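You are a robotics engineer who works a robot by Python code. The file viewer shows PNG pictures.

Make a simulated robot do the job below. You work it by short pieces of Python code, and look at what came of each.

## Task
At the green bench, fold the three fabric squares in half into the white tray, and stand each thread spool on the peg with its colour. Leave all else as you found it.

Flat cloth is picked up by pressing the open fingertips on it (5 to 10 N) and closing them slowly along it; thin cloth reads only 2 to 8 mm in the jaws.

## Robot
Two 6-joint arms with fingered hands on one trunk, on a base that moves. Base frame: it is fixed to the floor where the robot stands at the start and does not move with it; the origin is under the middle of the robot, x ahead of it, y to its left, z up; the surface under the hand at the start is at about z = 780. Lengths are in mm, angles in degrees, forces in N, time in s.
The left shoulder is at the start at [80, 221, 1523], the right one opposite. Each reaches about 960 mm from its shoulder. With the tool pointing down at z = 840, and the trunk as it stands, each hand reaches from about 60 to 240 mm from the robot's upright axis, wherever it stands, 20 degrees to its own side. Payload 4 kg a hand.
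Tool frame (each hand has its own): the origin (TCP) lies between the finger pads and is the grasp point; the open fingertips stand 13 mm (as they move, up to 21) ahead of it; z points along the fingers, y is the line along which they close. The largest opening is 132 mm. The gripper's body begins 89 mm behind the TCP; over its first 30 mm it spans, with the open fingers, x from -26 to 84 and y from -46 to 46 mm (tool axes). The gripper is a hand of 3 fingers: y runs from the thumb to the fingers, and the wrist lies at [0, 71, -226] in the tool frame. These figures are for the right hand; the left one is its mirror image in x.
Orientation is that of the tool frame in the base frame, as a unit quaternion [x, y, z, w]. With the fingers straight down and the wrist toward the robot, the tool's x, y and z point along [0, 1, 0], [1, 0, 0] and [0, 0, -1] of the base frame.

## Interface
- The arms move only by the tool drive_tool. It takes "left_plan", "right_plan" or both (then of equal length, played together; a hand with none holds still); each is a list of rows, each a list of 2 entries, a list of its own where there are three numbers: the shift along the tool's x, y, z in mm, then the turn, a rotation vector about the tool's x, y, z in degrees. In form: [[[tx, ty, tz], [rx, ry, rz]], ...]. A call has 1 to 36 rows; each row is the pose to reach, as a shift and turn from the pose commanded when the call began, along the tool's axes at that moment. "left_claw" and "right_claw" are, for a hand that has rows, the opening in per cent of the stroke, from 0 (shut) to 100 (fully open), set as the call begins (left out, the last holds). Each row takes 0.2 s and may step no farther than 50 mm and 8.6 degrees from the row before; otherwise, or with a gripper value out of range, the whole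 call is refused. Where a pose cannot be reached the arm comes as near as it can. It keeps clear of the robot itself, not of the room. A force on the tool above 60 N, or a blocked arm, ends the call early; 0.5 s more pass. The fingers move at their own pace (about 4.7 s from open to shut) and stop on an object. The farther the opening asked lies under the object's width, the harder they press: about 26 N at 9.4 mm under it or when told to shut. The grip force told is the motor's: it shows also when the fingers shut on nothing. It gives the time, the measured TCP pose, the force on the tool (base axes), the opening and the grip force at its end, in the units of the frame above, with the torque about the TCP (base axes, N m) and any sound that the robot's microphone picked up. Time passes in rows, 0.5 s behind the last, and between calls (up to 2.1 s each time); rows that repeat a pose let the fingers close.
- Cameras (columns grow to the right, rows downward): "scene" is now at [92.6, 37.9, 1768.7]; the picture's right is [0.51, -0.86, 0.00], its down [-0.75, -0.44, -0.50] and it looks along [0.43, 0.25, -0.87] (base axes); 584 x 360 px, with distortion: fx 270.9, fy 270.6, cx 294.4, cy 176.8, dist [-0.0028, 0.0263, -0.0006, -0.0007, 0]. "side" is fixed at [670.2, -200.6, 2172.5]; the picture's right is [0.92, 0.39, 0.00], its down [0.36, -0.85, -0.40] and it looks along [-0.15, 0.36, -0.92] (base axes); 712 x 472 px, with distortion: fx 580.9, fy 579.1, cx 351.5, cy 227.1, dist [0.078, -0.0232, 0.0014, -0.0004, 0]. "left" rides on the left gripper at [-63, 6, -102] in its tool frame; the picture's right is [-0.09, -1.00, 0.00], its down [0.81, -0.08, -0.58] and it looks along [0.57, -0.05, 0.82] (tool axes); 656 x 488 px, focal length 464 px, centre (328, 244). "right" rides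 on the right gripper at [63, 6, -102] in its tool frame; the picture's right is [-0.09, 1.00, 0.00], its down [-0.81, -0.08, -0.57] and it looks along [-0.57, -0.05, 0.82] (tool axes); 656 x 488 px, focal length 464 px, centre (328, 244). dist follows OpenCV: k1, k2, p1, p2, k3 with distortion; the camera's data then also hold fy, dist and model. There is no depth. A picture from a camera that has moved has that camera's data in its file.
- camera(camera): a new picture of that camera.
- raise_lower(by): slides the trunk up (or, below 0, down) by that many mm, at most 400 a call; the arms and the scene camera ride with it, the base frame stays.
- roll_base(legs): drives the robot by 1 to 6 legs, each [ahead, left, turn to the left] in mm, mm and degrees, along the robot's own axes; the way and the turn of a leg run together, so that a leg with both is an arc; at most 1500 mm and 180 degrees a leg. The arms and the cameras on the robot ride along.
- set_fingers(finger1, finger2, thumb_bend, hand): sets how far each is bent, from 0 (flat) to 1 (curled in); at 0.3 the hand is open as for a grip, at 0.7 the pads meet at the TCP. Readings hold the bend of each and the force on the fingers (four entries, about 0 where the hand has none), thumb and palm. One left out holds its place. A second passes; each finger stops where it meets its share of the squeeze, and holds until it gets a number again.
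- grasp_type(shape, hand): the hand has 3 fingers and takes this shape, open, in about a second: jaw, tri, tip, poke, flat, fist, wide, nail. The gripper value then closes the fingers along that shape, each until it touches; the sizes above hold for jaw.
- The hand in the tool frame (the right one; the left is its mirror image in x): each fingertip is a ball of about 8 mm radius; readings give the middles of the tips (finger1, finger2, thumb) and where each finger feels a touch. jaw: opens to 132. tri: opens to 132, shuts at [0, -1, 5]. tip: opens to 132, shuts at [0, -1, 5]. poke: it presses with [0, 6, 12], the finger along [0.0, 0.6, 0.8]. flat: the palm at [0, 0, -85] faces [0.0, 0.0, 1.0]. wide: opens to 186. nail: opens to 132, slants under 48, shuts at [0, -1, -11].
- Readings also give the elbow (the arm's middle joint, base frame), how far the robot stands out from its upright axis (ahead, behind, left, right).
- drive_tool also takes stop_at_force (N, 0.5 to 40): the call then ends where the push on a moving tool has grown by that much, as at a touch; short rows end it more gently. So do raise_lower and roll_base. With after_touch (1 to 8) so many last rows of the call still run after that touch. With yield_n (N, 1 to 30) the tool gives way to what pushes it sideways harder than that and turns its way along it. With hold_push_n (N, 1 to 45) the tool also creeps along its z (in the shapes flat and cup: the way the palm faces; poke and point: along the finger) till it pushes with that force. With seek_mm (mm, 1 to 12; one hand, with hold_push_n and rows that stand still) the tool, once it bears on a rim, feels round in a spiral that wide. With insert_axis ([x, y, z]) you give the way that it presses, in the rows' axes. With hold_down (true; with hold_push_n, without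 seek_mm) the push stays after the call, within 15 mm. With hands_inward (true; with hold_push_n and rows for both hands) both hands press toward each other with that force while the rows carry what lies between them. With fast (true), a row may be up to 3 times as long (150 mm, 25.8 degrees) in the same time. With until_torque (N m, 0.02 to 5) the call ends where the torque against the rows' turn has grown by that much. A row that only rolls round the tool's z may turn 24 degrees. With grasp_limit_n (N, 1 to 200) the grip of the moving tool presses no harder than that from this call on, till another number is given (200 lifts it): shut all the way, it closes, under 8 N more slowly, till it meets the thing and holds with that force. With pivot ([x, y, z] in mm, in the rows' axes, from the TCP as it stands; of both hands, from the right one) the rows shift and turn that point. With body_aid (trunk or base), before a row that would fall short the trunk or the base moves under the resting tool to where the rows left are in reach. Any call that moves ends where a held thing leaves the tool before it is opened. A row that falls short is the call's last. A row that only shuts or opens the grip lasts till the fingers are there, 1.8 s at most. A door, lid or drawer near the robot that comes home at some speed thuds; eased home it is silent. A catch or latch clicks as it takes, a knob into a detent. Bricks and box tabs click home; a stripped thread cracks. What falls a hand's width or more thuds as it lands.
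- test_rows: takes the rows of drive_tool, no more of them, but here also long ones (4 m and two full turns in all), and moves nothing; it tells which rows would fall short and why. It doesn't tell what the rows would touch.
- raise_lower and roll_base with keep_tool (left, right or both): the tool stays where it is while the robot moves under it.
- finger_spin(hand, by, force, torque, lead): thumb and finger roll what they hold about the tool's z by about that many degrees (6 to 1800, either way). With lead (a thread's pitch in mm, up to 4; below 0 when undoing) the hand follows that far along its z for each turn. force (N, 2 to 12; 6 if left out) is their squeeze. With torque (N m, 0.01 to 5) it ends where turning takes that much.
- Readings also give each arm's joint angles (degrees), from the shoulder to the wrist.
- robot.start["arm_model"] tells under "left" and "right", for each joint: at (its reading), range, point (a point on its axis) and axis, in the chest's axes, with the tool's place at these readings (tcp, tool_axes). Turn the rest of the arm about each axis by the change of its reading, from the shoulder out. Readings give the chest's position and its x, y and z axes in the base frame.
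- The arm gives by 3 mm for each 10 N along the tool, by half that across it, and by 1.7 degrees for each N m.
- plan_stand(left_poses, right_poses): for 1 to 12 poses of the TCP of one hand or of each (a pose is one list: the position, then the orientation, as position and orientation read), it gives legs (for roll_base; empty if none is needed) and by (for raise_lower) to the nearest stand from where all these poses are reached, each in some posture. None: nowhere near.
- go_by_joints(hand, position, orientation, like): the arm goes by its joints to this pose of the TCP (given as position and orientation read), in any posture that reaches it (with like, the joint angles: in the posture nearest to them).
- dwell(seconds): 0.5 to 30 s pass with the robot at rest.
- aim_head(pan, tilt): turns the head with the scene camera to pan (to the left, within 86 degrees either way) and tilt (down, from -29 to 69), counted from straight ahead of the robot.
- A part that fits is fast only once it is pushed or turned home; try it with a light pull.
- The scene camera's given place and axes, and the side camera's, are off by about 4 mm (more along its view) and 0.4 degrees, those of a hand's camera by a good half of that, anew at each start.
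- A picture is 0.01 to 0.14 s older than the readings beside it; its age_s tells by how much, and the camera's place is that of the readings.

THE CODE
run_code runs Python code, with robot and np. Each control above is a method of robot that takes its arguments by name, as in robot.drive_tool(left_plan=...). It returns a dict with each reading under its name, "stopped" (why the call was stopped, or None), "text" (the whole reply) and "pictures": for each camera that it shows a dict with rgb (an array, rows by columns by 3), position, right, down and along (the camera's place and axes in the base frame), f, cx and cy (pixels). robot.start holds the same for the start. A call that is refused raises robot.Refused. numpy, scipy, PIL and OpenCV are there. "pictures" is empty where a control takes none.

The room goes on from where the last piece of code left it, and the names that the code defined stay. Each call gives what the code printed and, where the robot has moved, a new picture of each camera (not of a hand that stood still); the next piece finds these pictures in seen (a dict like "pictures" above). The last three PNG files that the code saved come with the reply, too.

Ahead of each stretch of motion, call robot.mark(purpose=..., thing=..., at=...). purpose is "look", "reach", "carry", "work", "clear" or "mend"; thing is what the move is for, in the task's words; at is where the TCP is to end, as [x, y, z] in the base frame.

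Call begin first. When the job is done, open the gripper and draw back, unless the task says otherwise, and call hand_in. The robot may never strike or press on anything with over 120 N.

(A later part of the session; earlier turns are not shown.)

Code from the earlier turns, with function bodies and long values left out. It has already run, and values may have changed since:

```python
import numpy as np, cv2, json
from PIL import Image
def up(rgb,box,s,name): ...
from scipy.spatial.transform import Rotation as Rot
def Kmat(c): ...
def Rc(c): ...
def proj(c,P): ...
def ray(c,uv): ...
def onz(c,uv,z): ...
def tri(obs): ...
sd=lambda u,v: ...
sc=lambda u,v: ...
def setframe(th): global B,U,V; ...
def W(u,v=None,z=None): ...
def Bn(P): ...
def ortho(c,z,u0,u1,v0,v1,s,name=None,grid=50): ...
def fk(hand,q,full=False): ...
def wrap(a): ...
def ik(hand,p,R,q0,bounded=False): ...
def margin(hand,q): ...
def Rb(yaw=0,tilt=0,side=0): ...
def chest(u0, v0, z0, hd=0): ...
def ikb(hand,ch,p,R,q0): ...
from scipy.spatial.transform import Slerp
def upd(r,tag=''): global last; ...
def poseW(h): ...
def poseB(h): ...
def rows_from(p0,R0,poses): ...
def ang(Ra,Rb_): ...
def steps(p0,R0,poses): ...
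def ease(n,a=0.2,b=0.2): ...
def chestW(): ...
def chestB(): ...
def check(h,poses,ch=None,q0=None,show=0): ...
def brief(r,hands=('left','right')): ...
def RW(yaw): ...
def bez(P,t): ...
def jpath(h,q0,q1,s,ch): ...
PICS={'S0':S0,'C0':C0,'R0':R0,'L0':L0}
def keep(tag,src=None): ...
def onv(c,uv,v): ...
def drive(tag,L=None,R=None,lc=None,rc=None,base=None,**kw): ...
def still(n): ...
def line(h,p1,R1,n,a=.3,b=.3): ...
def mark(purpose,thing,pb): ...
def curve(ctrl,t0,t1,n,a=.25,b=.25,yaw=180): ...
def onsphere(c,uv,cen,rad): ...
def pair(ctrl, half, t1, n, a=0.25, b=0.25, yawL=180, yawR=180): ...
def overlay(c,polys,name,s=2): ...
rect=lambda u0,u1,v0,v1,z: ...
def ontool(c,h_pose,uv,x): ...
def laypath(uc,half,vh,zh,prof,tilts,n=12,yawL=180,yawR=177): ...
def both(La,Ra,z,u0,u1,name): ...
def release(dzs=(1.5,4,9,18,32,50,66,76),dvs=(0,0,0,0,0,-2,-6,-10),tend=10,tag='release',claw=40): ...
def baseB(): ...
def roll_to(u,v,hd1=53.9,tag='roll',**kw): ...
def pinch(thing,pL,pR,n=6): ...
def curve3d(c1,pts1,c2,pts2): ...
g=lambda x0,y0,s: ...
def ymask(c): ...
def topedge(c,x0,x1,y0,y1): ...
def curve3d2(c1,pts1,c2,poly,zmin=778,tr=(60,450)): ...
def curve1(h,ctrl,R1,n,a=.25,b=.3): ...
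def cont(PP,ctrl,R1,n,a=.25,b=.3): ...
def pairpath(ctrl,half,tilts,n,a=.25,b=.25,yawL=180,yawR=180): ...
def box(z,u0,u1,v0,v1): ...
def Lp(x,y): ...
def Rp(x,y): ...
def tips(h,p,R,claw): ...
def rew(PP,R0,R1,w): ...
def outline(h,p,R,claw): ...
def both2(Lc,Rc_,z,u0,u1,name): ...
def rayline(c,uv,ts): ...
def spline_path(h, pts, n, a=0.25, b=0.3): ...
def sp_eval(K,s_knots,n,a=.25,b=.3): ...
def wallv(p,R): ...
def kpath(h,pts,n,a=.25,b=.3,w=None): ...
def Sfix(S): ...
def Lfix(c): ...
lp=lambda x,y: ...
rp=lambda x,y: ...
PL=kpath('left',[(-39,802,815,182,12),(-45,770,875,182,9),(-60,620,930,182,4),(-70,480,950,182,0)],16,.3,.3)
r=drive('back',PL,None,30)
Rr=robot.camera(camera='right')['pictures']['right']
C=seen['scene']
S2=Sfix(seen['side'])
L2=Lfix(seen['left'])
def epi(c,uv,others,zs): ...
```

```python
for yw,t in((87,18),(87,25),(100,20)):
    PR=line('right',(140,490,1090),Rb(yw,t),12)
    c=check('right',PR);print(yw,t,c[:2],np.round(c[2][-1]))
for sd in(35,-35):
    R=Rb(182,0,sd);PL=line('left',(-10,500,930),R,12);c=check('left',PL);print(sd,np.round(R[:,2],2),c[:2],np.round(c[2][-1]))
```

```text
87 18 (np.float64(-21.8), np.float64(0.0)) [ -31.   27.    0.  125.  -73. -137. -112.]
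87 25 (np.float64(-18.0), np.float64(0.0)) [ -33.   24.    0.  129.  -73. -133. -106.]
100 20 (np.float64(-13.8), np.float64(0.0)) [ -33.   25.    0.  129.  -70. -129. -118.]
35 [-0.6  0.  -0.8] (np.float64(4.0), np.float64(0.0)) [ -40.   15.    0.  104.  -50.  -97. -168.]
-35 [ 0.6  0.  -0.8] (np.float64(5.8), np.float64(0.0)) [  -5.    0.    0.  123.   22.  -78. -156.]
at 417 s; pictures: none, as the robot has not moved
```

```python
ch=chestB()
for dz in(0,70):
  for yw in(87,105):
    for t,sd in((18,20),(25,30),(35,25),(10,35)):
        PR=line('right',(140,490,1090),Rb(yw,t,sd),12)
        c=check('right',PR,ch=(ch[0]+[0,0,dz],ch[1]));print(dz,yw,t,sd,c[:2],np.round(c[2][-1]))
```

```text
0 87 18 20 (np.float64(-30.3), np.float64(0.0)) [ -21.   26.    0.  132.  -45. -145.  -98.]
0 87 25 30 (np.float64(-27.6), np.float64(0.0)) [ -17.   21.    0.  138.  -27. -143.  -81.]
0 87 35 25 (np.float64(-19.7), np.float64(0.0)) [ -23.   16.    0.  142.  -39. -135.  -78.]
0 87 10 35 (np.float64(-35.8), np.float64(0.0)) [ -10.   27.    0.  129.  -13. -151.  -83.]
0 105 18 20 (np.float64(-19.9), np.float64(0.0)) [ -22.   23.    0.  135.  -42. -135. -109.]
0 105 25 30 (np.float64(-16.3), np.float64(0.0)) [ -18.   18.    0.  141.  -29. -131.  -94.]
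0 105 35 25 (np.float64(-7.7), np.float64(0.0)) [ -25.   13.    0.  144.  -41. -123.  -91.]
0 105 10 35 (np.float64(-25.7), np.float64(0.0)) [ -11.   24.    0.  133.  -13. -141.  -97.]
70 87 18 20 (np.float64(-21.2), np.float64(0.0)) [ -21.   16.    0.  130.  -35. -136.  -86.]
70 87 25 30 (np.float64(-15.5), np.float64(0.0)) [ -17.   10.    0.  136.  -22. -131.  -73.]
70 87 35 25 (np.float64(-8.1), np.float64(0.0)) [ -23.    5.    0.  139.  -32. -123.  -68.]
70 87 10 35 (np.float64(-24.5), np.float64(0.0)) [ -10.   17.    0.  128.  -10. -139.  -79.]
70 105 18 20 (np.float64(-10.0), np.float64(0.0)) [ -22.   13.    0.  133.  -35. -125.  -98.]
70 105 25 30 (np.float64(-3.7), np.float64(0.0)) [ -18.    7.    0.  138.  -25. -119.  -87.]
70 105 35 25 (np.float64(4.0), np.float64(0.0)) [ -25.    2.    0.  141.  -36. -111.  -81.]
70 105 10 35 (np.float64(-13.7), np.float64(0.0)) [ -11.   14.    0.  131.  -11. -129.  -93.]
at 417 s; pictures: none, as the robot has not moved
```

```python
ch=chestB();ch2=(ch[0]+[0,0,165],ch[1])
PR=line('right',(150,480,1092),Rb(90,18),13);PL=line('left',(-20,490,925),Rb(182,0,-35),13)
cr=check('right',PR,ch=ch2);cl=check('left',PL,ch=ch2);print(cr[:2],np.round(cr[2][-1]),cl[:2],np.round(cl[2][-1]))
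if min(cr[0],cl[0])>2 and max(cr[1],cl[1])<2:
    mark('reach','purple fabric square',(-20,490,925))
    r=upd(robot.raise_lower(by=165,keep_tool='both'),'trunk');brief(r)
    PR=line('right',(150,480,1092),Rb(90,18),14,.25,.3);PL=line('left',(-20,490,925),Rb(182,0,-35),14)
    if not r['stopped']:
        r=drive('turn',PL,PR,42,None);brief(r)
```

```text
(np.float64(-7.8), np.float64(0.0)) [ -31.    7.    0.  120.  -53. -123.  -84.] (np.float64(1.2), np.float64(0.0)) [  -3.   -7.    0.  102.   29.  -52. -171.]
at 417 s; pictures: none, as the robot has not moved
```

```python
for dz in(130,165,200):
  ch2=(ch[0]+[0,0,dz],ch[1])
  for z,yw,t in((1060,95,25),(1060,100,28),(1075,100,25)):
    PR=line('right',(150,480,z),Rb(yw,t),13);cr=check('right',PR,ch=ch2);print(dz,z,yw,t,cr[:2],np.round(cr[2][-1]))
  for yw,sd in((190,-35),(198,-35),(198,-30)):
    PL=line('left',(-20,480,900),Rb(yw,0,sd),13);PL2=cont(PL,[(115,490,890)],Rb(yw,0,sd),6);cl=check('left',PL2,ch=ch2);print('   L',yw,sd,cl[:2],np.round(cl[2][12]),np.round(cl[2][-1]))
```

```text
130 1060 95 25 (np.float64(-0.5), np.float64(0.0)) [ -34.    3.    0.  124.  -55. -115.  -82.]
130 1060 100 28 (np.float64(4.7), np.float64(0.0)) [ -35.   -0.    0.  125.  -57. -110.  -83.]
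130 1075 100 25 (np.float64(1.1), np.float64(0.0)) [ -34.    3.    0.  126.  -57. -114.  -88.]
   L 190 -35 (np.float64(10.7), np.float64(0.0)) [  -5.   -9.    0.  106.   21.  -55. -158.] [ -26.   -2.    0.   97.    3.  -49. -132.]
   L 198 -35 (np.float64(11.0), np.float64(0.0)) [  -6.   -8.    0.  106.   14.  -58. -147.] [ -27.   -1.    0.   97.   -2.  -54. -123.]
   L 198 -30 (np.float64(11.0), np.float64(0.0)) [  -9.   -8.    0.  107.    7.  -60. -144.] [ -29.    1.    0.   97.   -8.  -58. -121.]
165 1060 95 25 (np.float64(3.1), np.float64(0.0)) [ -34.   -0.    0.  120.  -53. -112.  -77.]
165 1060 100 28 (np.float64(8.2), np.float64(0.0)) [ -35.   -3.    0.  121.  -55. -107.  -77.]
165 1075 100 25 (np.float64(4.7), np.float64(0.0)) [ -34.    0.    0.  122.  -54. -110.  -83.]
   L 190 -35 (np.float64(11.3), np.float64(0.0)) [  -5.   -8.    0.   99.   23.  -50. -161.] [ -26.   -1.    0.   91.    3.  -43. -133.]
   L 198 -35 (np.float64(12.4), np.float64(0.0)) [  -6.   -8.    0.  100.   15.  -52. -149.] [ -27.   -0.    0.   91.   -2.  -48. -122.]
   L 198 -30 (np.float64(12.4), np.float64(0.0)) [  -9.   -8.    0.  101.    8.  -54. -145.] [ -29.    1.    0.   91.   -8.  -52. -120.]
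200 1060 95 25 (np.float64(6.8), np.float64(0.0)) [ -34.   -2.    0.  116.  -51. -108.  -72.]
200 1060 100 28 (np.float64(11.8), np.float64(0.0)) [ -35.   -4.    0.  117.  -53. -103.  -72.]
200 1075 100 25 (np.float64(8.3), np.float64(0.0)) [ -34.   -2.    0.  118.  -53. -107.  -77.]
   L 190 -35 (np.float64(8.1), np.float64(0.0)) [  -5.   -8.    0.   93.   25.  -44. -164.] [ -26.   -0.    0.   84.    4.  -37. -133.]
   L 198 -35 (np.float64(13.9), np.float64(0.0)) [  -6.   -7.    0.   93.   17.  -47. -151.] [ -27.    0.    0.   84.   -2.  -42. -122.]
   L 198 -30 (np.float64(13.9), np.float64(0.0)) [  -9.   -7.    0.   95.    9.  -48. -146.] [ -29.    1.    0.   84.   -9.  -46. -119.]
at 417 s; pictures: none, as the robot has not moved
```

```python
mark('reach','purple fabric square',(-20,480,915))
r=upd(robot.raise_lower(by=165,keep_tool='both'),'trunk');brief(r)
PR=line('right',(150,475,1078),Rb(98,26),14,.25,.3);PL=line('left',(-20,480,915),Rb(196,0,-35),14)
cr=check('right',PR);cl=check('left',PL);print(cr[:2],cl[:2])
if not r['stopped'] and min(cr[0],cl[0])>2 and max(cr[1],cl[1])<2:
    r=drive('turn',PL,PR,42,None);brief(r);print(r['right_fingertips'])
```

```text
stopped: None t 420.0 base [42.6, -27.3, 53.8] chest z 1496.1
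left [-70.6 479.2 948.1] z [   0.    0. -100.] yaw -178.3 F [ 0.3 -0.2  0.2] w 39.0 grip 0.0 q [-17.4, -6.6, 0.0, 112.1, -13.3, -67.4, -159.9]
right [ 135.7  489.6 1082.1] z [ -0.  31. -95.] yaw 177.1 F [ 0.1 -0.4 -0.2] w 0.0 grip 25.9 q [-28.1, -7.1, 0.0, 130.3, -26.8, -70.8, -152.5]
(np.float64(3.1), np.float64(0.0)) (np.float64(11.9), np.float64(0.0))
stopped: None t 423.3 base [42.6, -27.3, 53.8] chest z 1496.0
left [-19.6 480.2 915.9] z [ 57.   0. -82.] yaw -166.5 F [ 1.1 -0.5  1.7] w 54.6 grip 0.2 q [-6.5, -8.7, 0.0, 103.9, 15.2, -54.6, -149.2]
right [ 150.   475.2 1079. ] z [ -1.  43. -90.] yaw 97.1 F [-0.3 -0.7 -0.1] w 0.0 grip 25.9 q [-34.4, -0.6, 0.0, 124.4, -54.7, -112.2, -81.2]
[[12.0, 2.9, 5.6], [-12.2, 2.0, 5.0], [-0.3, -7.4, 4.2]]
at 423 s; pictures: scene, right, left, side
```

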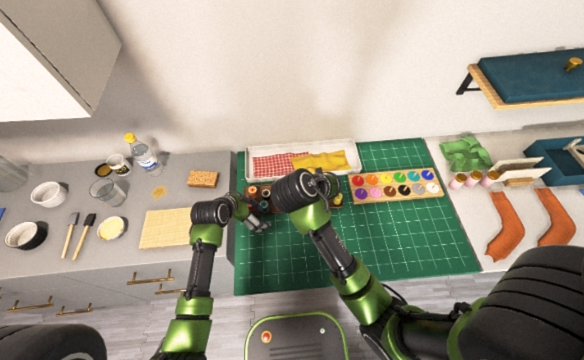

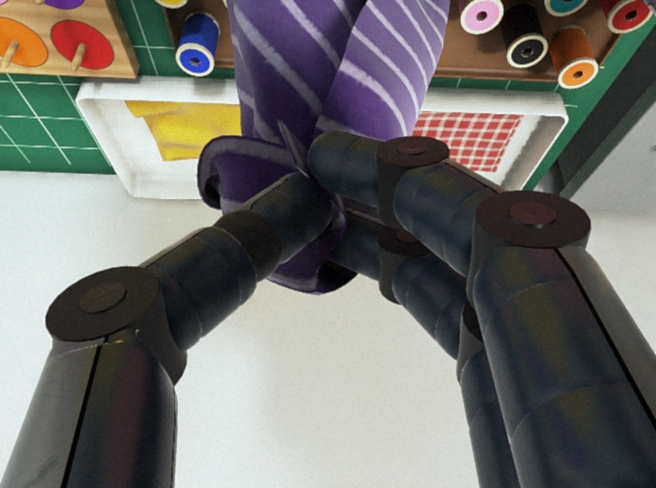

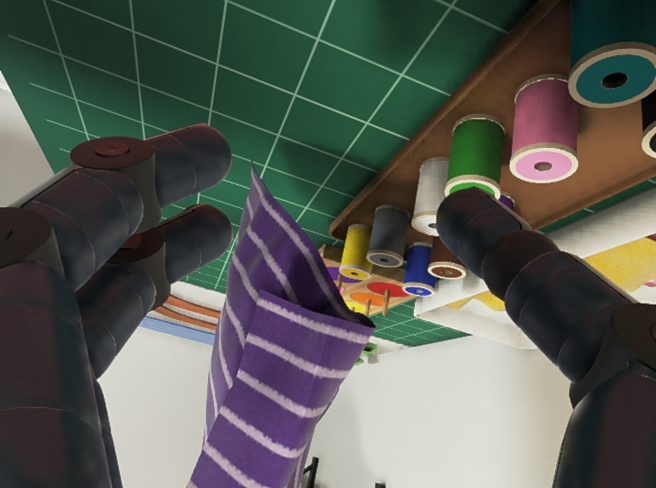

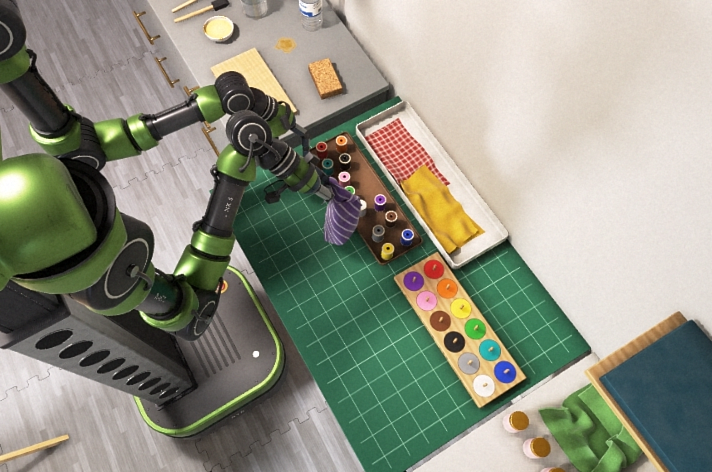

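```python
keep('88')
a=seen['left']['rgb'][140:488,170:420][::-1,::-1]
a=np.clip((a/255.)**0.7*255,0,255).astype(np.uint8)
Image.fromarray(cv2.resize(a,None,fx=3,fy=3,interpolation=cv2.INTER_CUBIC)).save('a.png')
up(seen['side']['rgb'],(305,165,385,260),10,'b.png')
a=np.clip((seen['right']['rgb'][0:310,180:480]/255.)**0.7*255,0,255).astype(np.uint8)
Image.fromarray(cv2.resize(a,None,fx=3,fy=3,interpolation=cv2.INTER_CUBIC)).save('c.png')
C=seen['scene'];S2=Sfix(seen['side']);L2=Lfix(seen['left']);Rr=seen['right']
print(Bn(L2['position']))
def epit(c,uv,others,ts):
    d=ray(c,uv)[0]
    for t in ts:
        P=c['position']+d*t;print('  ',np.round(Bn(P)),'d',int(np.linalg.norm(Bn(P)-poseB('right')[0])),[np.round(proj(o,P)[0]) for o in others])
for nm,uv in(('B',(258,290)),('tip',(252,163)),('fold',(376,327))):
    print(nm);epit(L2,uv,[S2,Rr],(220,250,280,310,340,370))
```

```text
[-124.3  453.3  966.4]
B
   [ 88. 476. 913.] d 177 [array([314., 197.]), array([475., -97.])]
   [117. 479. 906.] d 176 [array([321., 207.]), array([ 407., -101.])]
   [146. 482. 899.] d 180 [array([329., 217.]), array([ 342., -105.])]
   [175. 485. 891.] d 189 [array([336., 227.]), array([ 280., -108.])]
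   [204. 488. 884.] d 202 [array([343., 237.]), array([ 221., -112.])]
   [233. 491. 877.] d 219 [array([351., 247.]), array([ 165., -115.])]
tip
   [ 69. 456. 861.] d 233 [array([304., 204.]), array([ 515., -204.])]
   [ 95. 456. 847.] d 239 [array([310., 215.]), array([ 453., -219.])]
   [122. 456. 833.] d 248 [array([316., 225.]), array([ 395., -233.])]
   [148. 456. 818.] d 261 [array([321., 236.]), array([ 341., -246.])]
   [174. 457. 804.] d 276 [array([327., 246.]), array([ 289., -259.])]
   [201. 457. 790.] d 294 [array([332., 256.]), array([ 240., -270.])]
fold
   [ 75. 532. 918.] d 186 [array([331., 182.]), array([467.,  26.])]
   [102. 543. 911.] d 187 [array([341., 190.]), array([412.,  33.])]
   [130. 553. 904.] d 192 [array([350., 197.]), array([361.,  40.])]
   [157. 564. 898.] d 202 [array([360., 205.]), array([315.,  46.])]
   [184. 575. 891.] d 215 [array([370., 213.]), array([272.,  51.])]
   [211. 586. 884.] d 232 [array([379., 221.]), array([233.,  56.])]
at 423 s; pictures: a.png, b.png, c.png
```

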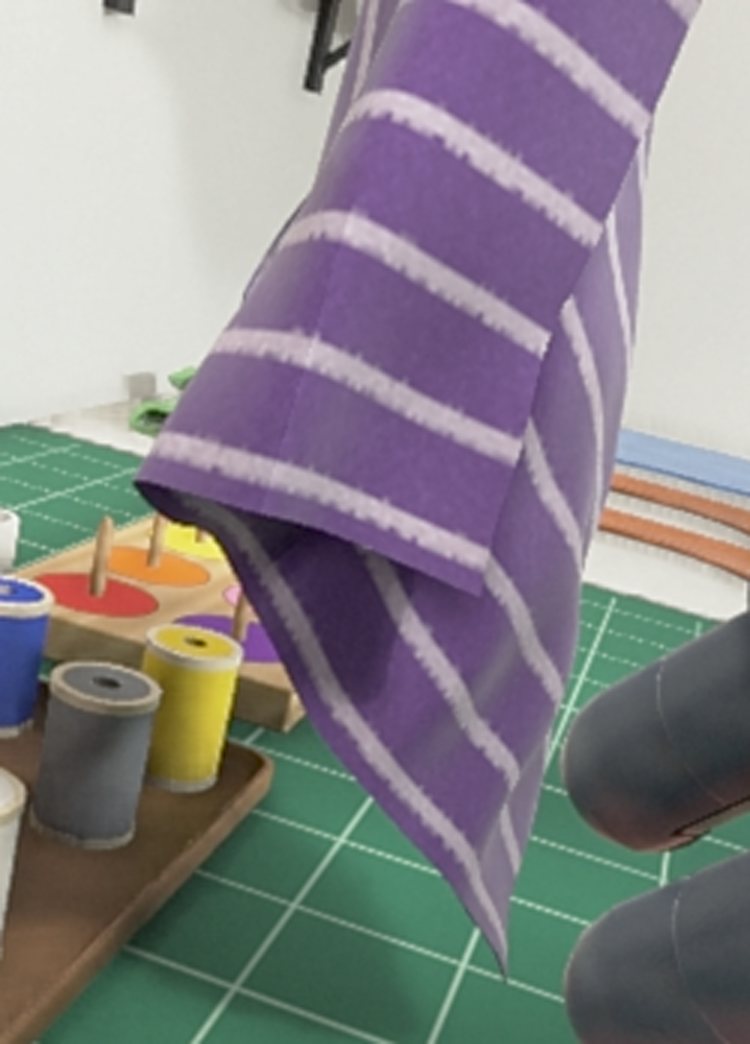

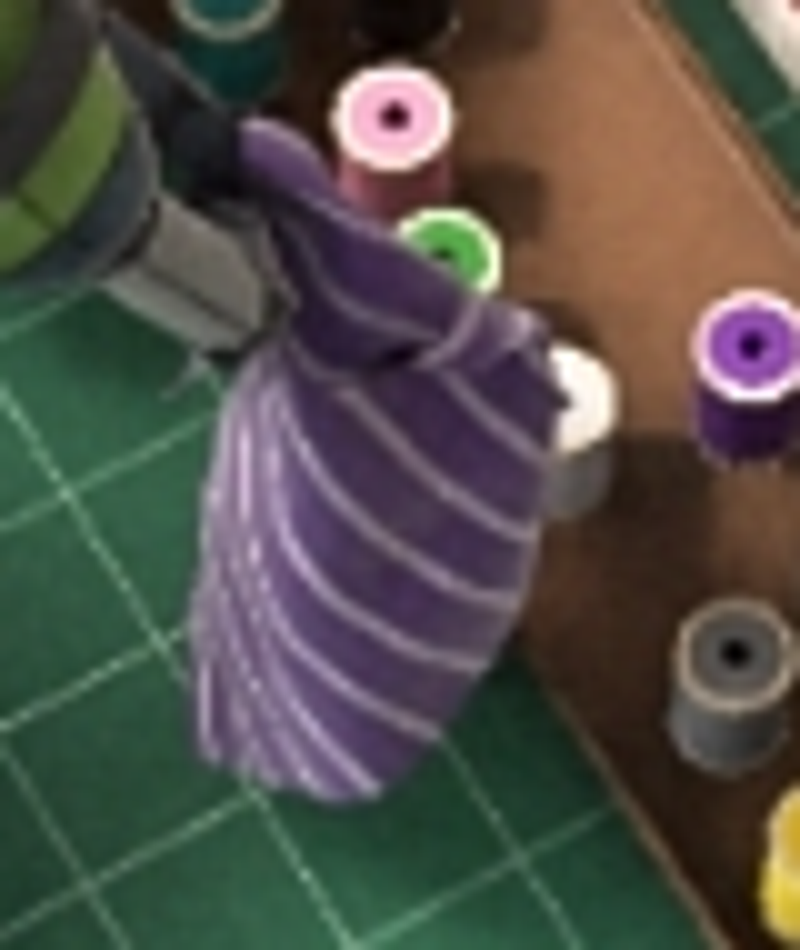

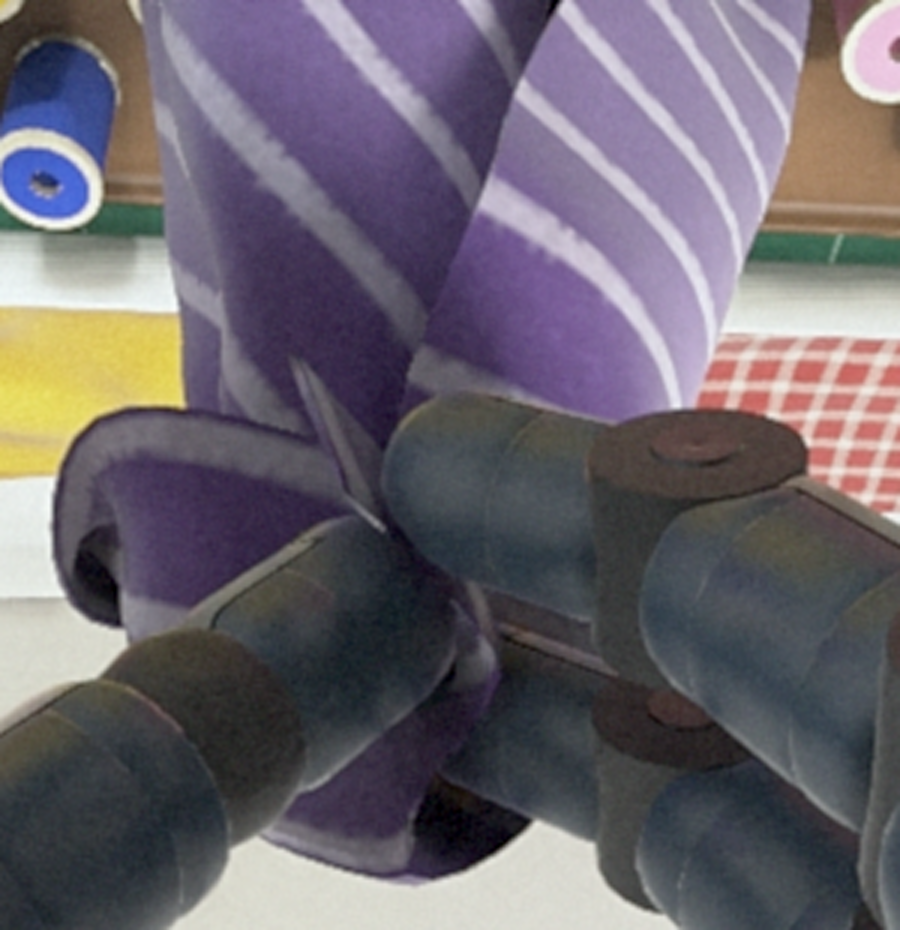

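```python
PL=kpath('left',[(40,498,935,190,0),(92,506,938,186,0)],8)
PL=[(p,Rb(196+(186-196)*s,0,-35)) for (p,_),s in zip(PL,ease(8,.25,.3))]
print(check('left',PL)[:2])
mark('reach','purple fabric square',(141,506,925))
r=drive('approach',PL,None,56);brief(r,('left',))
Lc=Lfix(robot.camera(camera='left')['pictures']['left'])
a=np.clip((Lc['rgb'][::-1,::-1]/255.)**0.7*255,0,255).astype(np.uint8)
Image.fromarray(cv2.resize(a,None,fx=2,fy=2,interpolation=cv2.INTER_CUBIC)).save('a.png')
```

```text
(np.float64(22.1), np.float64(0.0))
stopped: None t 425.7 base [42.6, -27.3, 53.8] chest z 1496.0
left [ 92.  505.8 937.7] z [ 57.   0. -82.] yaw -175.1 F [ 1.1 -0.7  1.4] w 73.8 grip 0.1 q [-21.6, -1.4, 0.0, 99.0, 8.9, -49.9, -142.2]
at 426 s; pictures: scene, left, side, a.png
```

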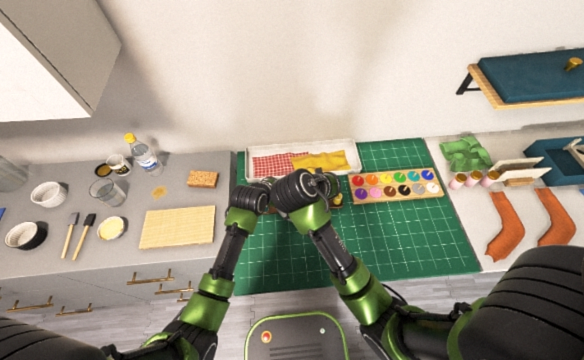

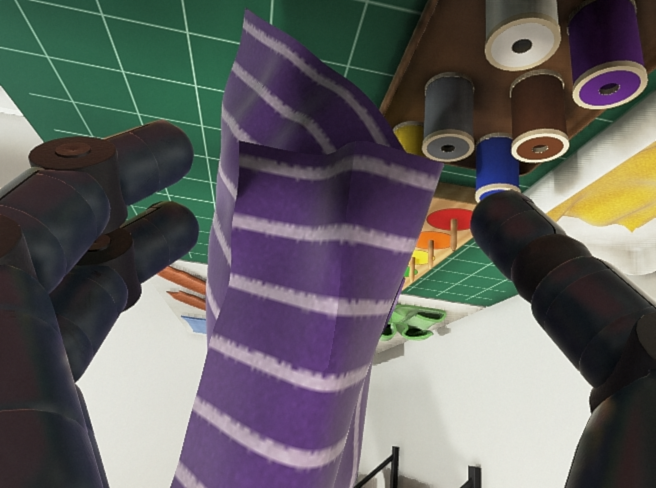

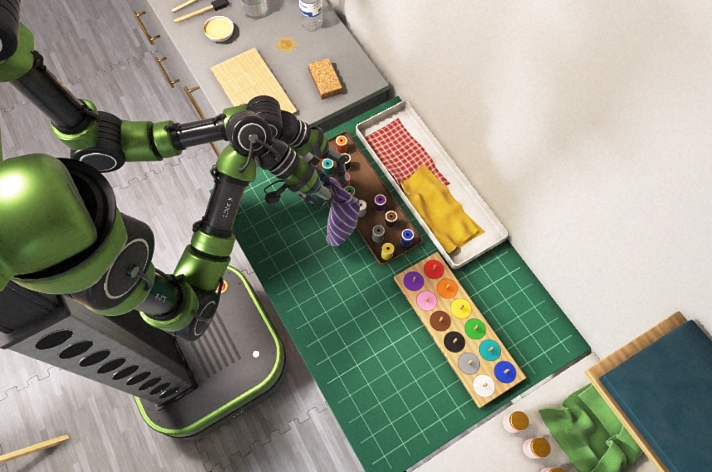

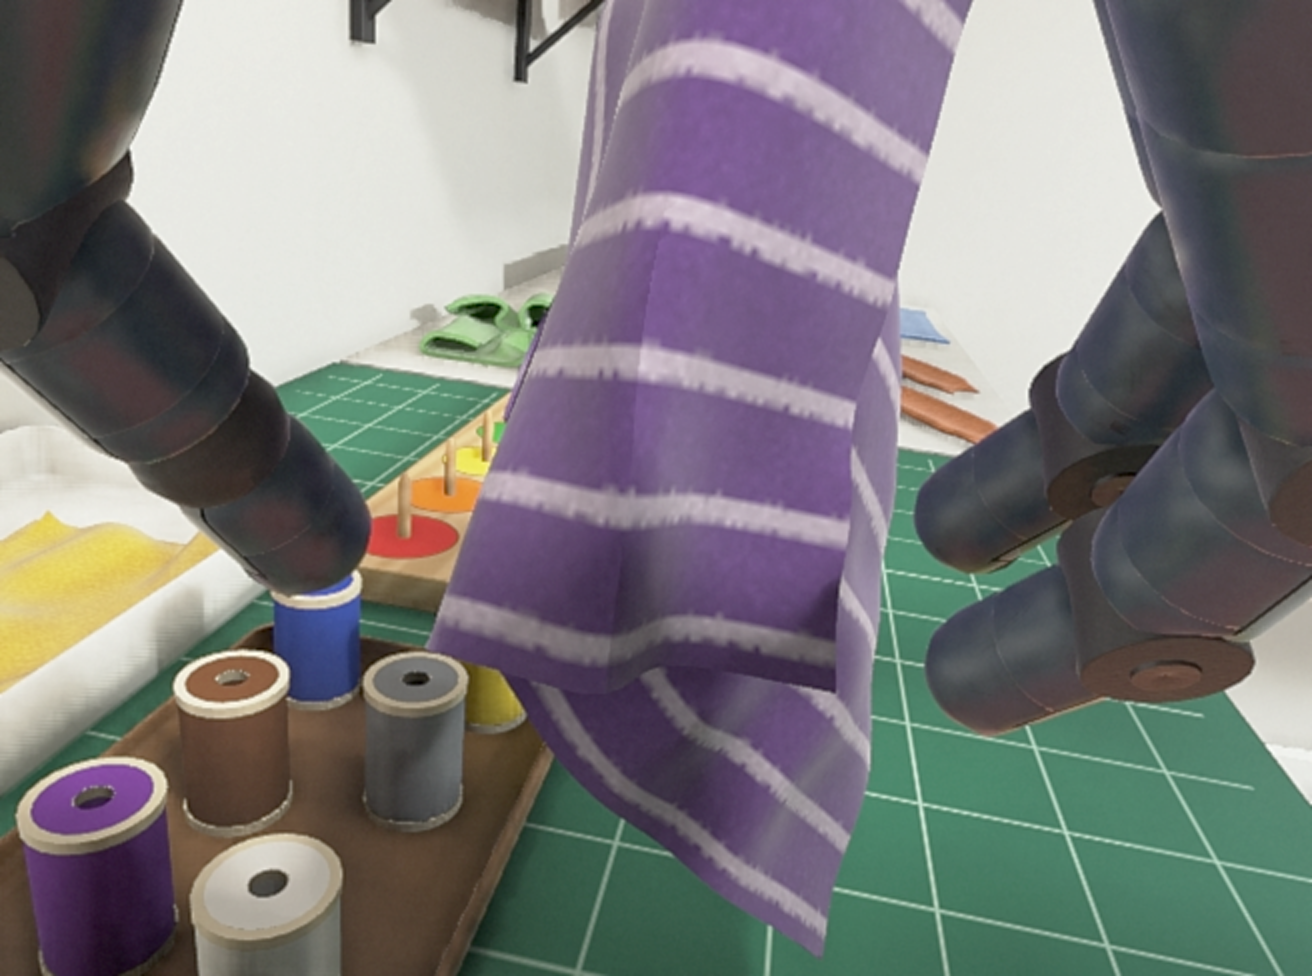

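```python
keep('89')
La=Lfix(PICS['L88']);Lb=Lfix(seen['left'])
f88=lambda x,y:(419-x/3,487-y/3); f89=lambda x,y:(655-x/2,487-y/2)
for nm,a,b in(('B',f88(481,595),f89(836,691)),('fold',f88(136,483),f89(428,648)),('tip',f88(506,980),f89(822,955)),('s1 hem',f88(488,560),f89(836,655)),('s2 hem',f88(520,450),f89(848,535)),('s3 hem',f88(546,345),f89(855,412)),('s4 hem',f88(598,238),f89(893,292)),('s2 fold',f88(212,345),f89(485,487)),('s3 fold',f88(275,245),f89(532,362))):
    P,e=tri([(La,a),(Lb,b)]);print(nm,Bn(P),e)
```

```text
B [111.1 476.1 908.3] [array([-5.5,  2. ]), array([ 8.7, -4.3])]
fold [ 98.7 537.1 911.8] [array([-4.7, -1. ]), array([ 8.6, -0. ])]
tip [162.3 456.4 808.2] [array([ 2.2, -0.2]), array([-3.1,  0.8])]
s1 hem [111.8 476.9 914.2] [array([-5. ,  1.9]), array([ 7.9, -4. ])]
s2 hem [115.7 477.7 932.7] [array([-3.8,  1.9]), array([ 6. , -3.7])]
s3 hem [122.6 479.3 949.8] [array([-3.3,  2.2]), array([ 5.1, -4.1])]
s4 hem [125.1 476.6 967.9] [array([-2.3,  2.3]), array([ 3.6, -4.1])]
s2 fold [102.9 530.4 937.1] [array([-3.7, -0.5]), array([ 6.7, -0.2])]
s3 fold [109.  525.7 954.6] [array([-2.4, -0.1]), array([ 4.2, -0.4])]
at 426 s; pictures: none, as the robot has not moved
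```

```python
mark('reach','purple fabric square',(122,505,927))
PL=line('left',(122,505,927),Rb(185,0,-35),5,.3,.4);PL+=[PL[-1]]*11
r=drive('grab',PL,None,0);brief(r,('left',));print(r['left_fingertips'])
```

```text
stopped: None t 429.5 base [42.6, -27.3, 53.8] chest z 1496.0
left [121.7 504.7 927.1] z [ 57.  -0. -82.] yaw -176.0 F [ 0.9 -0.9  1.3] w 0.0 grip 25.7 q [-25.6, 0.3, 0.0, 95.3, 6.1, -47.2, -138.6]
[[-12.4, 3.0, 4.7], [12.2, 2.7, 6.5], [-0.4, -7.7, 3.7]]
at 430 s; pictures: scene, left, side
```

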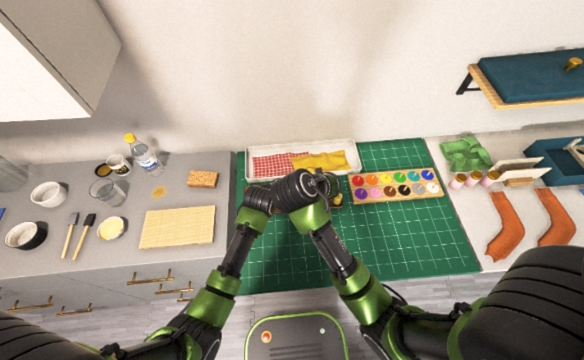

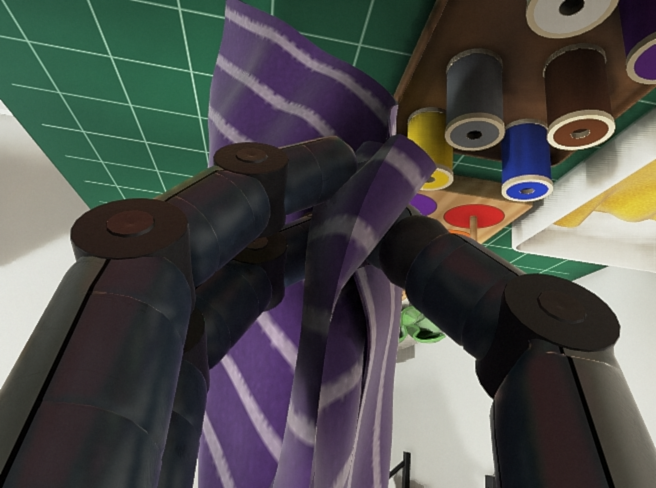

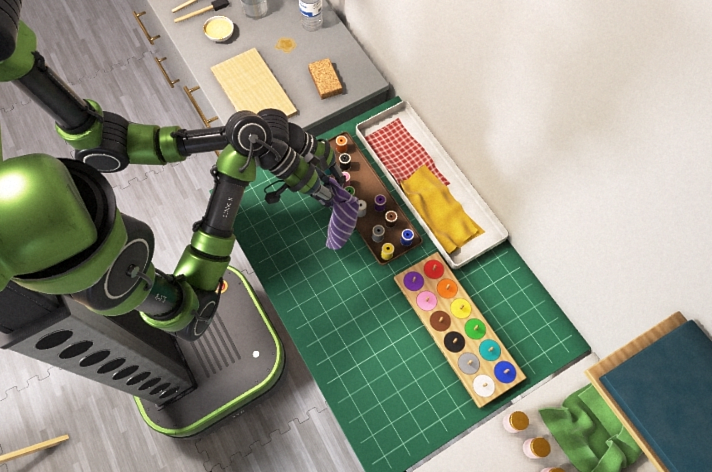

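```python
pl,Rl=poseB('left');pr,Rr_=poseB('right');d0=pl-pr;l0=np.linalg.norm(d0);print(l0)
n=17;PL=[];PR=[]
sl=Slerp([0,1],Rot.from_matrix([Rl,Rb(183,0)]));sr=Slerp([0,1],Rot.from_matrix([Rr_,Rb(178,0)]))
e0=d0/l0;e1=np.array([-1.,0,0]);om=np.arccos(e0@e1)
for s in ease(n,.25,.3):
    s=min(s,1);e=(np.sin((1-s)*om)*e0+np.sin(s*om)*e1)/np.sin(om)
    p=pr+(np.array([128,400,1045])-pr)*s
    PR.append((p,sr(s).as_matrix()));PL.append((p+e*(l0-3-(l0-3-152)*s),sl(s**1.5).as_matrix()))
cl=check('left',PL);cr=check('right',PR);print(cl[:2],cr[:2],np.round(cl[2][-1]),np.round(cr[2][-1]))
wr=lambda p,R:p+R@np.array([0,71,-226])
print([int(np.linalg.norm(wr(*a)-wr(*b))) for a,b in zip(PL,PR)])
print([int(np.linalg.norm((a[0]+a[1]@[0,0,-150])-(b[0]+b[1]@[0,0,-110]))) for a,b in zip(PL,PR)])
```

```text
157.39088283633203
(np.float64(15.1), np.float64(0.0)) (np.float64(3.6), np.float64(0.0)) [ -31.  -10.    0.  132.  -21.  -88. -152.] [ -32.   -9.    0.  132.  -21.  -88. -152.]
[194, 197, 200, 204, 206, 207, 206, 204, 201, 196, 189, 181, 171, 162, 154, 149, 145]
[188, 191, 195, 199, 202, 203, 203, 201, 198, 194, 188, 182, 175, 168, 163, 159, 157]
at 430 s; pictures: none, as the robot has not moved
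```

```python
mark('mend','purple fabric square',(128,400,1045))
r=drive('spread',PL,PR);brief(r);print(r['left_fingertips'],r['right_fingertips'])
```

```text
stopped: None t 433.8 base [42.6, -27.3, 53.8] chest z 1496.0
left [ -23.6  399.9 1044.8] z [   0.   -0. -100.] yaw -177.1 F [ 1.  -0.3 -0.6] w 0.0 grip 26.1 q [-31.5, -9.8, 0.0, 132.1, -21.2, -87.8, -151.4]
right [ 127.8  399.6 1044.5] z [   0.    0. -100.] yaw 178.2 F [ 0.1  0.1 -0.1] w 0.0 grip 26.1 q [-31.6, -9.9, 0.0, 132.1, -20.9, -87.4, -152.3]
[[-13.1, 3.2, 3.8], [12.2, 2.7, 6.5], [-0.4, -7.7, 3.7]] [[11.6, 0.7, 5.4], [-11.7, 3.3, 6.4], [-0.3, -7.4, 4.2]]
at 434 s; pictures: scene, right, left, side
```

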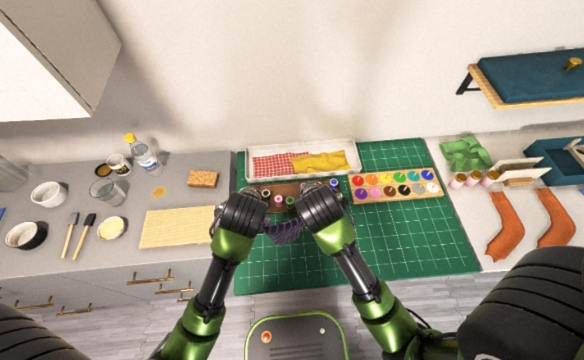

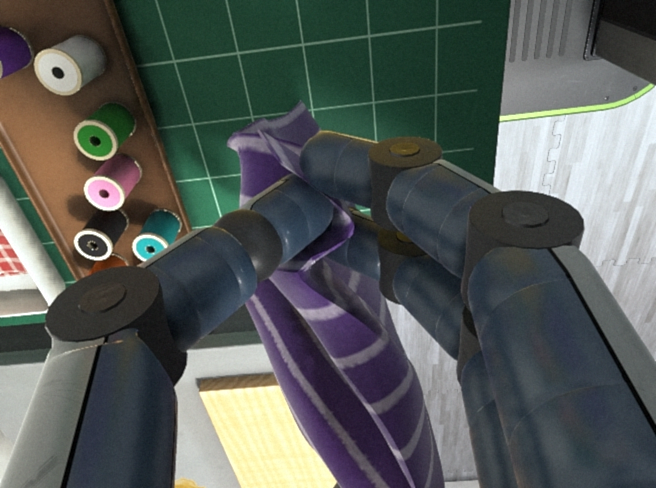

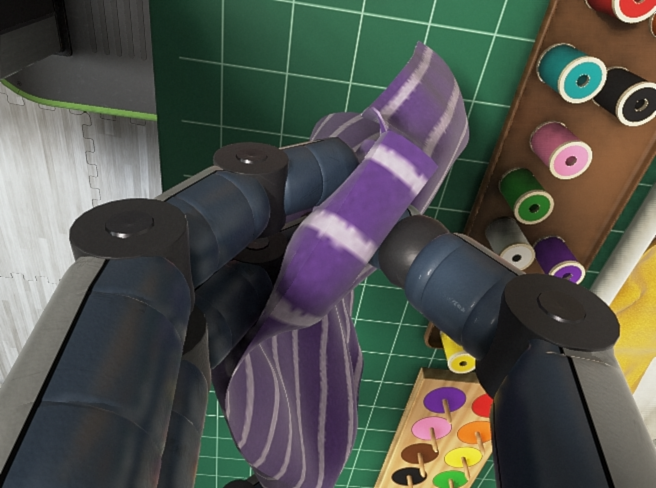

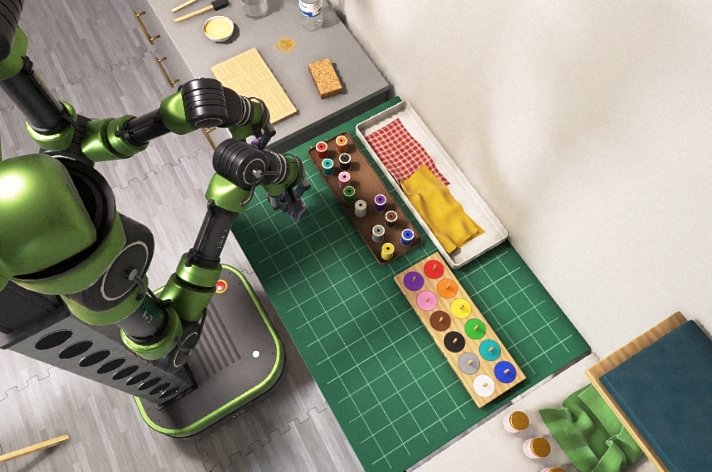

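```python
keep('90')
a=np.clip((seen['scene']['rgb'][195:260,245:325]/255.)**0.6*255,0,255).astype(np.uint8)
Image.fromarray(cv2.resize(a,None,fx=12,fy=12,interpolation=cv2.INTER_CUBIC)).save('a.png')
g=lambda im:np.clip((im/255.)**0.7*255,0,255).astype(np.uint8)
Image.fromarray(np.hstack([cv2.resize(g(seen['left']['rgb'][20:,200:490]),None,fx=2,fy=2,interpolation=cv2.INTER_CUBIC),cv2.resize(g(seen['right']['rgb'][20:,200:490]),None,fx=2,fy=2,interpolation=cv2.INTER_CUBIC)])).save('b.png')
up(g(seen['side']['rgb']),(225,110,325,235),8,'c.png')
```

```text
at 434 s; pictures: a.png, b.png, c.png
```

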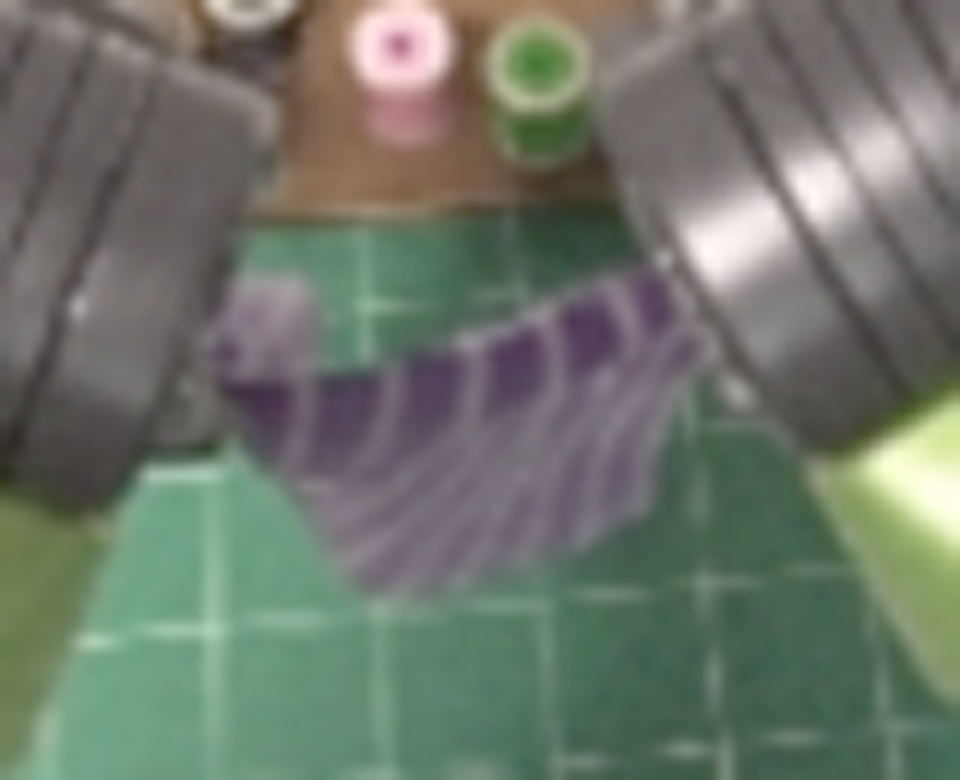

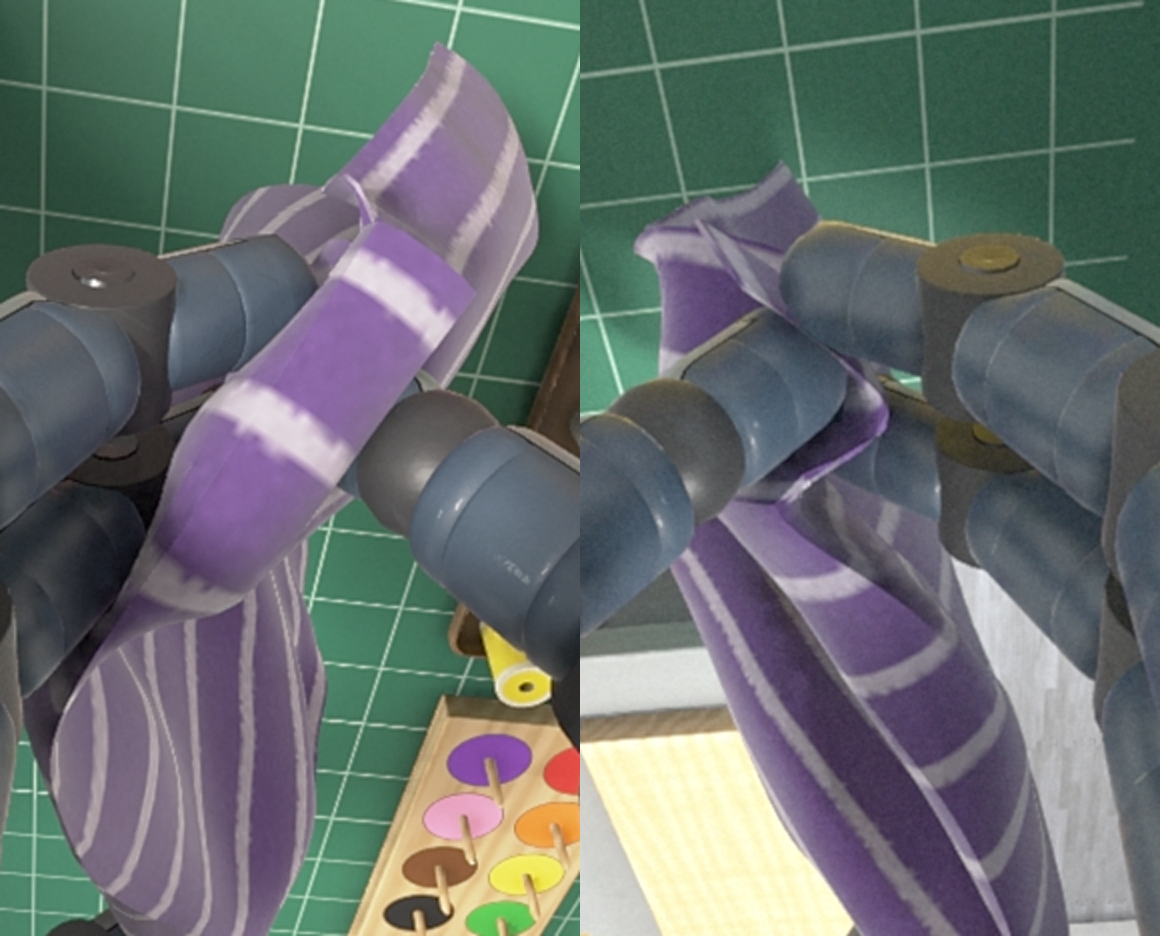

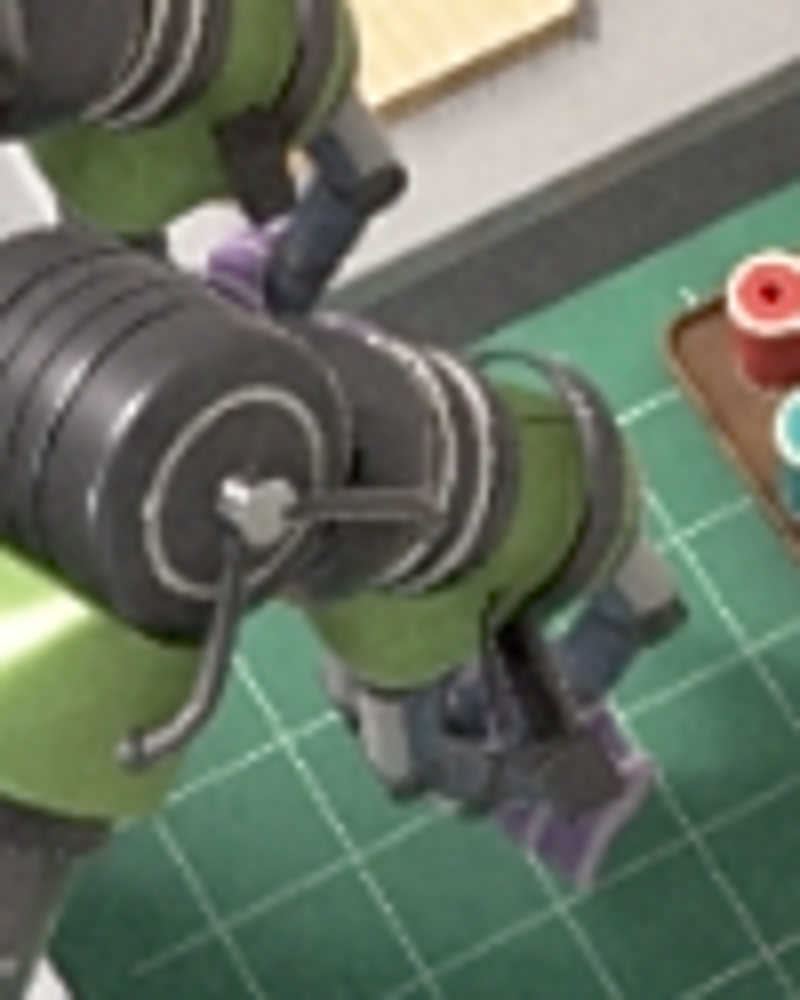

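```python
C=seen['scene'];S2=Sfix(seen['side']);L2=Lfix(seen['left']);Rr=seen['right']
print(tri([(Rr,(301,101)),(S2,(298,221))]));print(Bn(tri([(Rr,(301,101)),(S2,(298,221))])[0]))
print(Bn(tri([(Rr,(228,143)),(S2,(306.5,206))])[0]),tri([(Rr,(228,143)),(S2,(306.5,206))])[1])
def epit(c,uv,others,ts):
    d=ray(c,uv)[0]
    for t in ts:
        P=c['position']+d*t;print('  ',np.round(Bn(P)),[np.round(proj(o,P)[0]) for o in others])
for nm,uv in(('Lcorner',(419,42)),('Lbulge',(469,130)),('Llow',(330,113)),('Lbody',(226,395))):
    print(nm);epit(L2,uv,[C,S2,Rr],(130,160,190,220,260,300,340))
for nm,uv in(('scene low',(245+370/12,195+595/12)),('scene r',(245+650/12,195+510/12)),('scene A',(245+305/12,195+285/12))):
    print(nm,[np.round(Bn(onz(C,uv,z))[0]) for z in(820,870,920,970,1020)])
```

```text
(array([330.7, 277.3, 869. ]), [array([0.4, 0.1]), array([ 0.1, -0. ])])
[103.9 418.9 869. ]
[125.6 438.9 975.3] [array([ 1.1, -3. ]), array([-0. , -0.5])]
Lcorner
   [ -62.  414. 1022.] [array([243., 224.]), array([255., 139.]), array([346., 500.])]
   [-57. 420. 993.] [array([246., 225.]), array([261., 146.]), array([333., 445.])]
   [-52. 426. 964.] [array([249., 227.]), array([266., 153.]), array([322., 398.])]
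   [-47. 432. 935.] [array([252., 229.]), array([270., 159.]), array([313., 357.])]
   [-40. 440. 896.] [array([256., 230.]), array([277., 168.]), array([302., 311.])]
   [-33. 448. 858.] [array([259., 232.]), array([282., 176.]), array([293., 272.])]
   [-26. 456. 819.] [array([262., 234.]), array([288., 183.]), array([285., 238.])]
Lbulge
   [ -45.  430. 1031.] [array([248., 217.]), array([265., 139.]), array([310., 503.])]
   [ -36.  440. 1004.] [array([253., 217.]), array([272., 146.]), array([291., 444.])]
   [-26. 450. 977.] [array([257., 217.]), array([279., 153.]), array([274., 393.])]
   [-17. 460. 950.] [array([261., 218.]), array([286., 160.]), array([260., 348.])]
   [ -5. 473. 915.] [array([266., 218.]), array([294., 169.]), array([243., 296.])]
   [  7. 486. 879.] [array([270., 218.]), array([302., 177.]), array([229., 251.])]
   [ 20. 499. 843.] [array([274., 219.]), array([310., 185.]), array([216., 213.])]
Llow
   [ -42.  394. 1025.] [array([250., 229.]), array([252., 149.]), array([381., 483.])]
   [-32. 396. 996.] [array([255., 232.]), array([256., 158.]), array([372., 421.])]
   [-22. 397. 968.] [array([259., 235.]), array([260., 167.]), array([365., 368.])]
   [-12. 399. 940.] [array([263., 237.]), array([265., 175.]), array([358., 321.])]
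   [  1. 400. 902.] [array([269., 240.]), array([270., 186.]), array([351., 267.])]
   [ 14. 402. 864.] [array([273., 243.]), array([275., 197.]), array([344., 220.])]
   [ 27. 404. 826.] [array([278., 246.]), array([280., 207.]), array([338., 180.])]
Lbody
   [  20.  376. 1071.] [array([271., 228.]), array([254., 162.]), array([438., 520.])]
   [  44.  373. 1053.] [array([281., 230.]), array([259., 175.]), array([437., 432.])]
   [  68.  370. 1036.] [array([290., 233.]), array([264., 188.]), array([436., 343.])]
   [  92.  367. 1018.] [array([299., 235.]), array([269., 201.]), array([435., 256.])]
   [125. 364. 995.] [array([310., 238.]), array([276., 217.]), array([434., 139.])]
   [157. 360. 971.] [array([321., 241.]), array([283., 233.]), array([432.,  24.])]
   [189. 356. 948.] [array([331., 244.]), array([289., 249.]), array([431., -91.])]
scene low [array([ 20., 412., 820.]), array([ 22., 395., 870.]), array([ 24., 379., 920.]), array([ 26., 362., 970.]), array([  28.,  346., 1020.])]
scene r [array([103., 430., 820.]), array([101., 412., 870.]), array([ 98., 395., 920.]), array([ 96., 378., 970.]), array([  93.,  360., 1020.])]
scene A [array([  5., 510., 820.]), array([  8., 488., 870.]), array([ 11., 467., 920.]), array([ 14., 445., 970.]), array([  16.,  423., 1020.])]
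at 434 s; pictures: none, as the robot has not moved
```

```python
pts=[(0,445,1020),(0,470,985),(0,455,950),(0,400,890),(0,345,840),(0,322,820)]
PL=kpath('left',[(-2+8*min(i,1)-8,v,z,183,0) for i,(u,v,z) in enumerate(pts)],20,.15,.25)
PR=kpath('right',[(150+8*min(i,1)-8,v,z,178,0) for i,(u,v,z) in enumerate(pts)],20,.15,.25)
cl=check('left',PL);cr=check('right',PR);print(cl[:2],cr[:2])
mark('mend','purple fabric square',(150,322,820))
if min(cr[0],cl[0])>2 and max(cr[1],cl[1])<2:
    r=drive('lay',PL,PR);brief(r)
    Cx=robot.camera(camera='scene')['pictures']['scene'];Sx=robot.camera(camera='side')['pictures']['side']
    ortho(Cx,785,-130,250,260,560,2.5,'a.png');ortho(Sfix(Sx),785,-130,250,260,560,2.5,'b.png')
```

```text
(np.float64(16.3), np.float64(0.0)) (np.float64(15.0), np.float64(0.0))
stopped: None t 439.0 base [42.6, -27.3, 53.8] chest z 1496.0
left [ -2.6 321.8 819.7] z [   0.    0. -100.] yaw -176.8 F [ 0.6 -0.1 -0.2] w 0.0 grip 25.8 q [-46.1, -20.9, 0.0, 102.6, -35.1, -58.1, -117.9]
right [149.9 321.6 820.3] z [   0.    0. -100.] yaw 177.6 F [-0.   0.4 -0.4] w 0.0 grip 25.9 q [-37.7, -25.0, 0.0, 105.5, -31.7, -52.3, -126.6]
at 439 s; pictures: scene, right, left, side, a.png, b.png
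```

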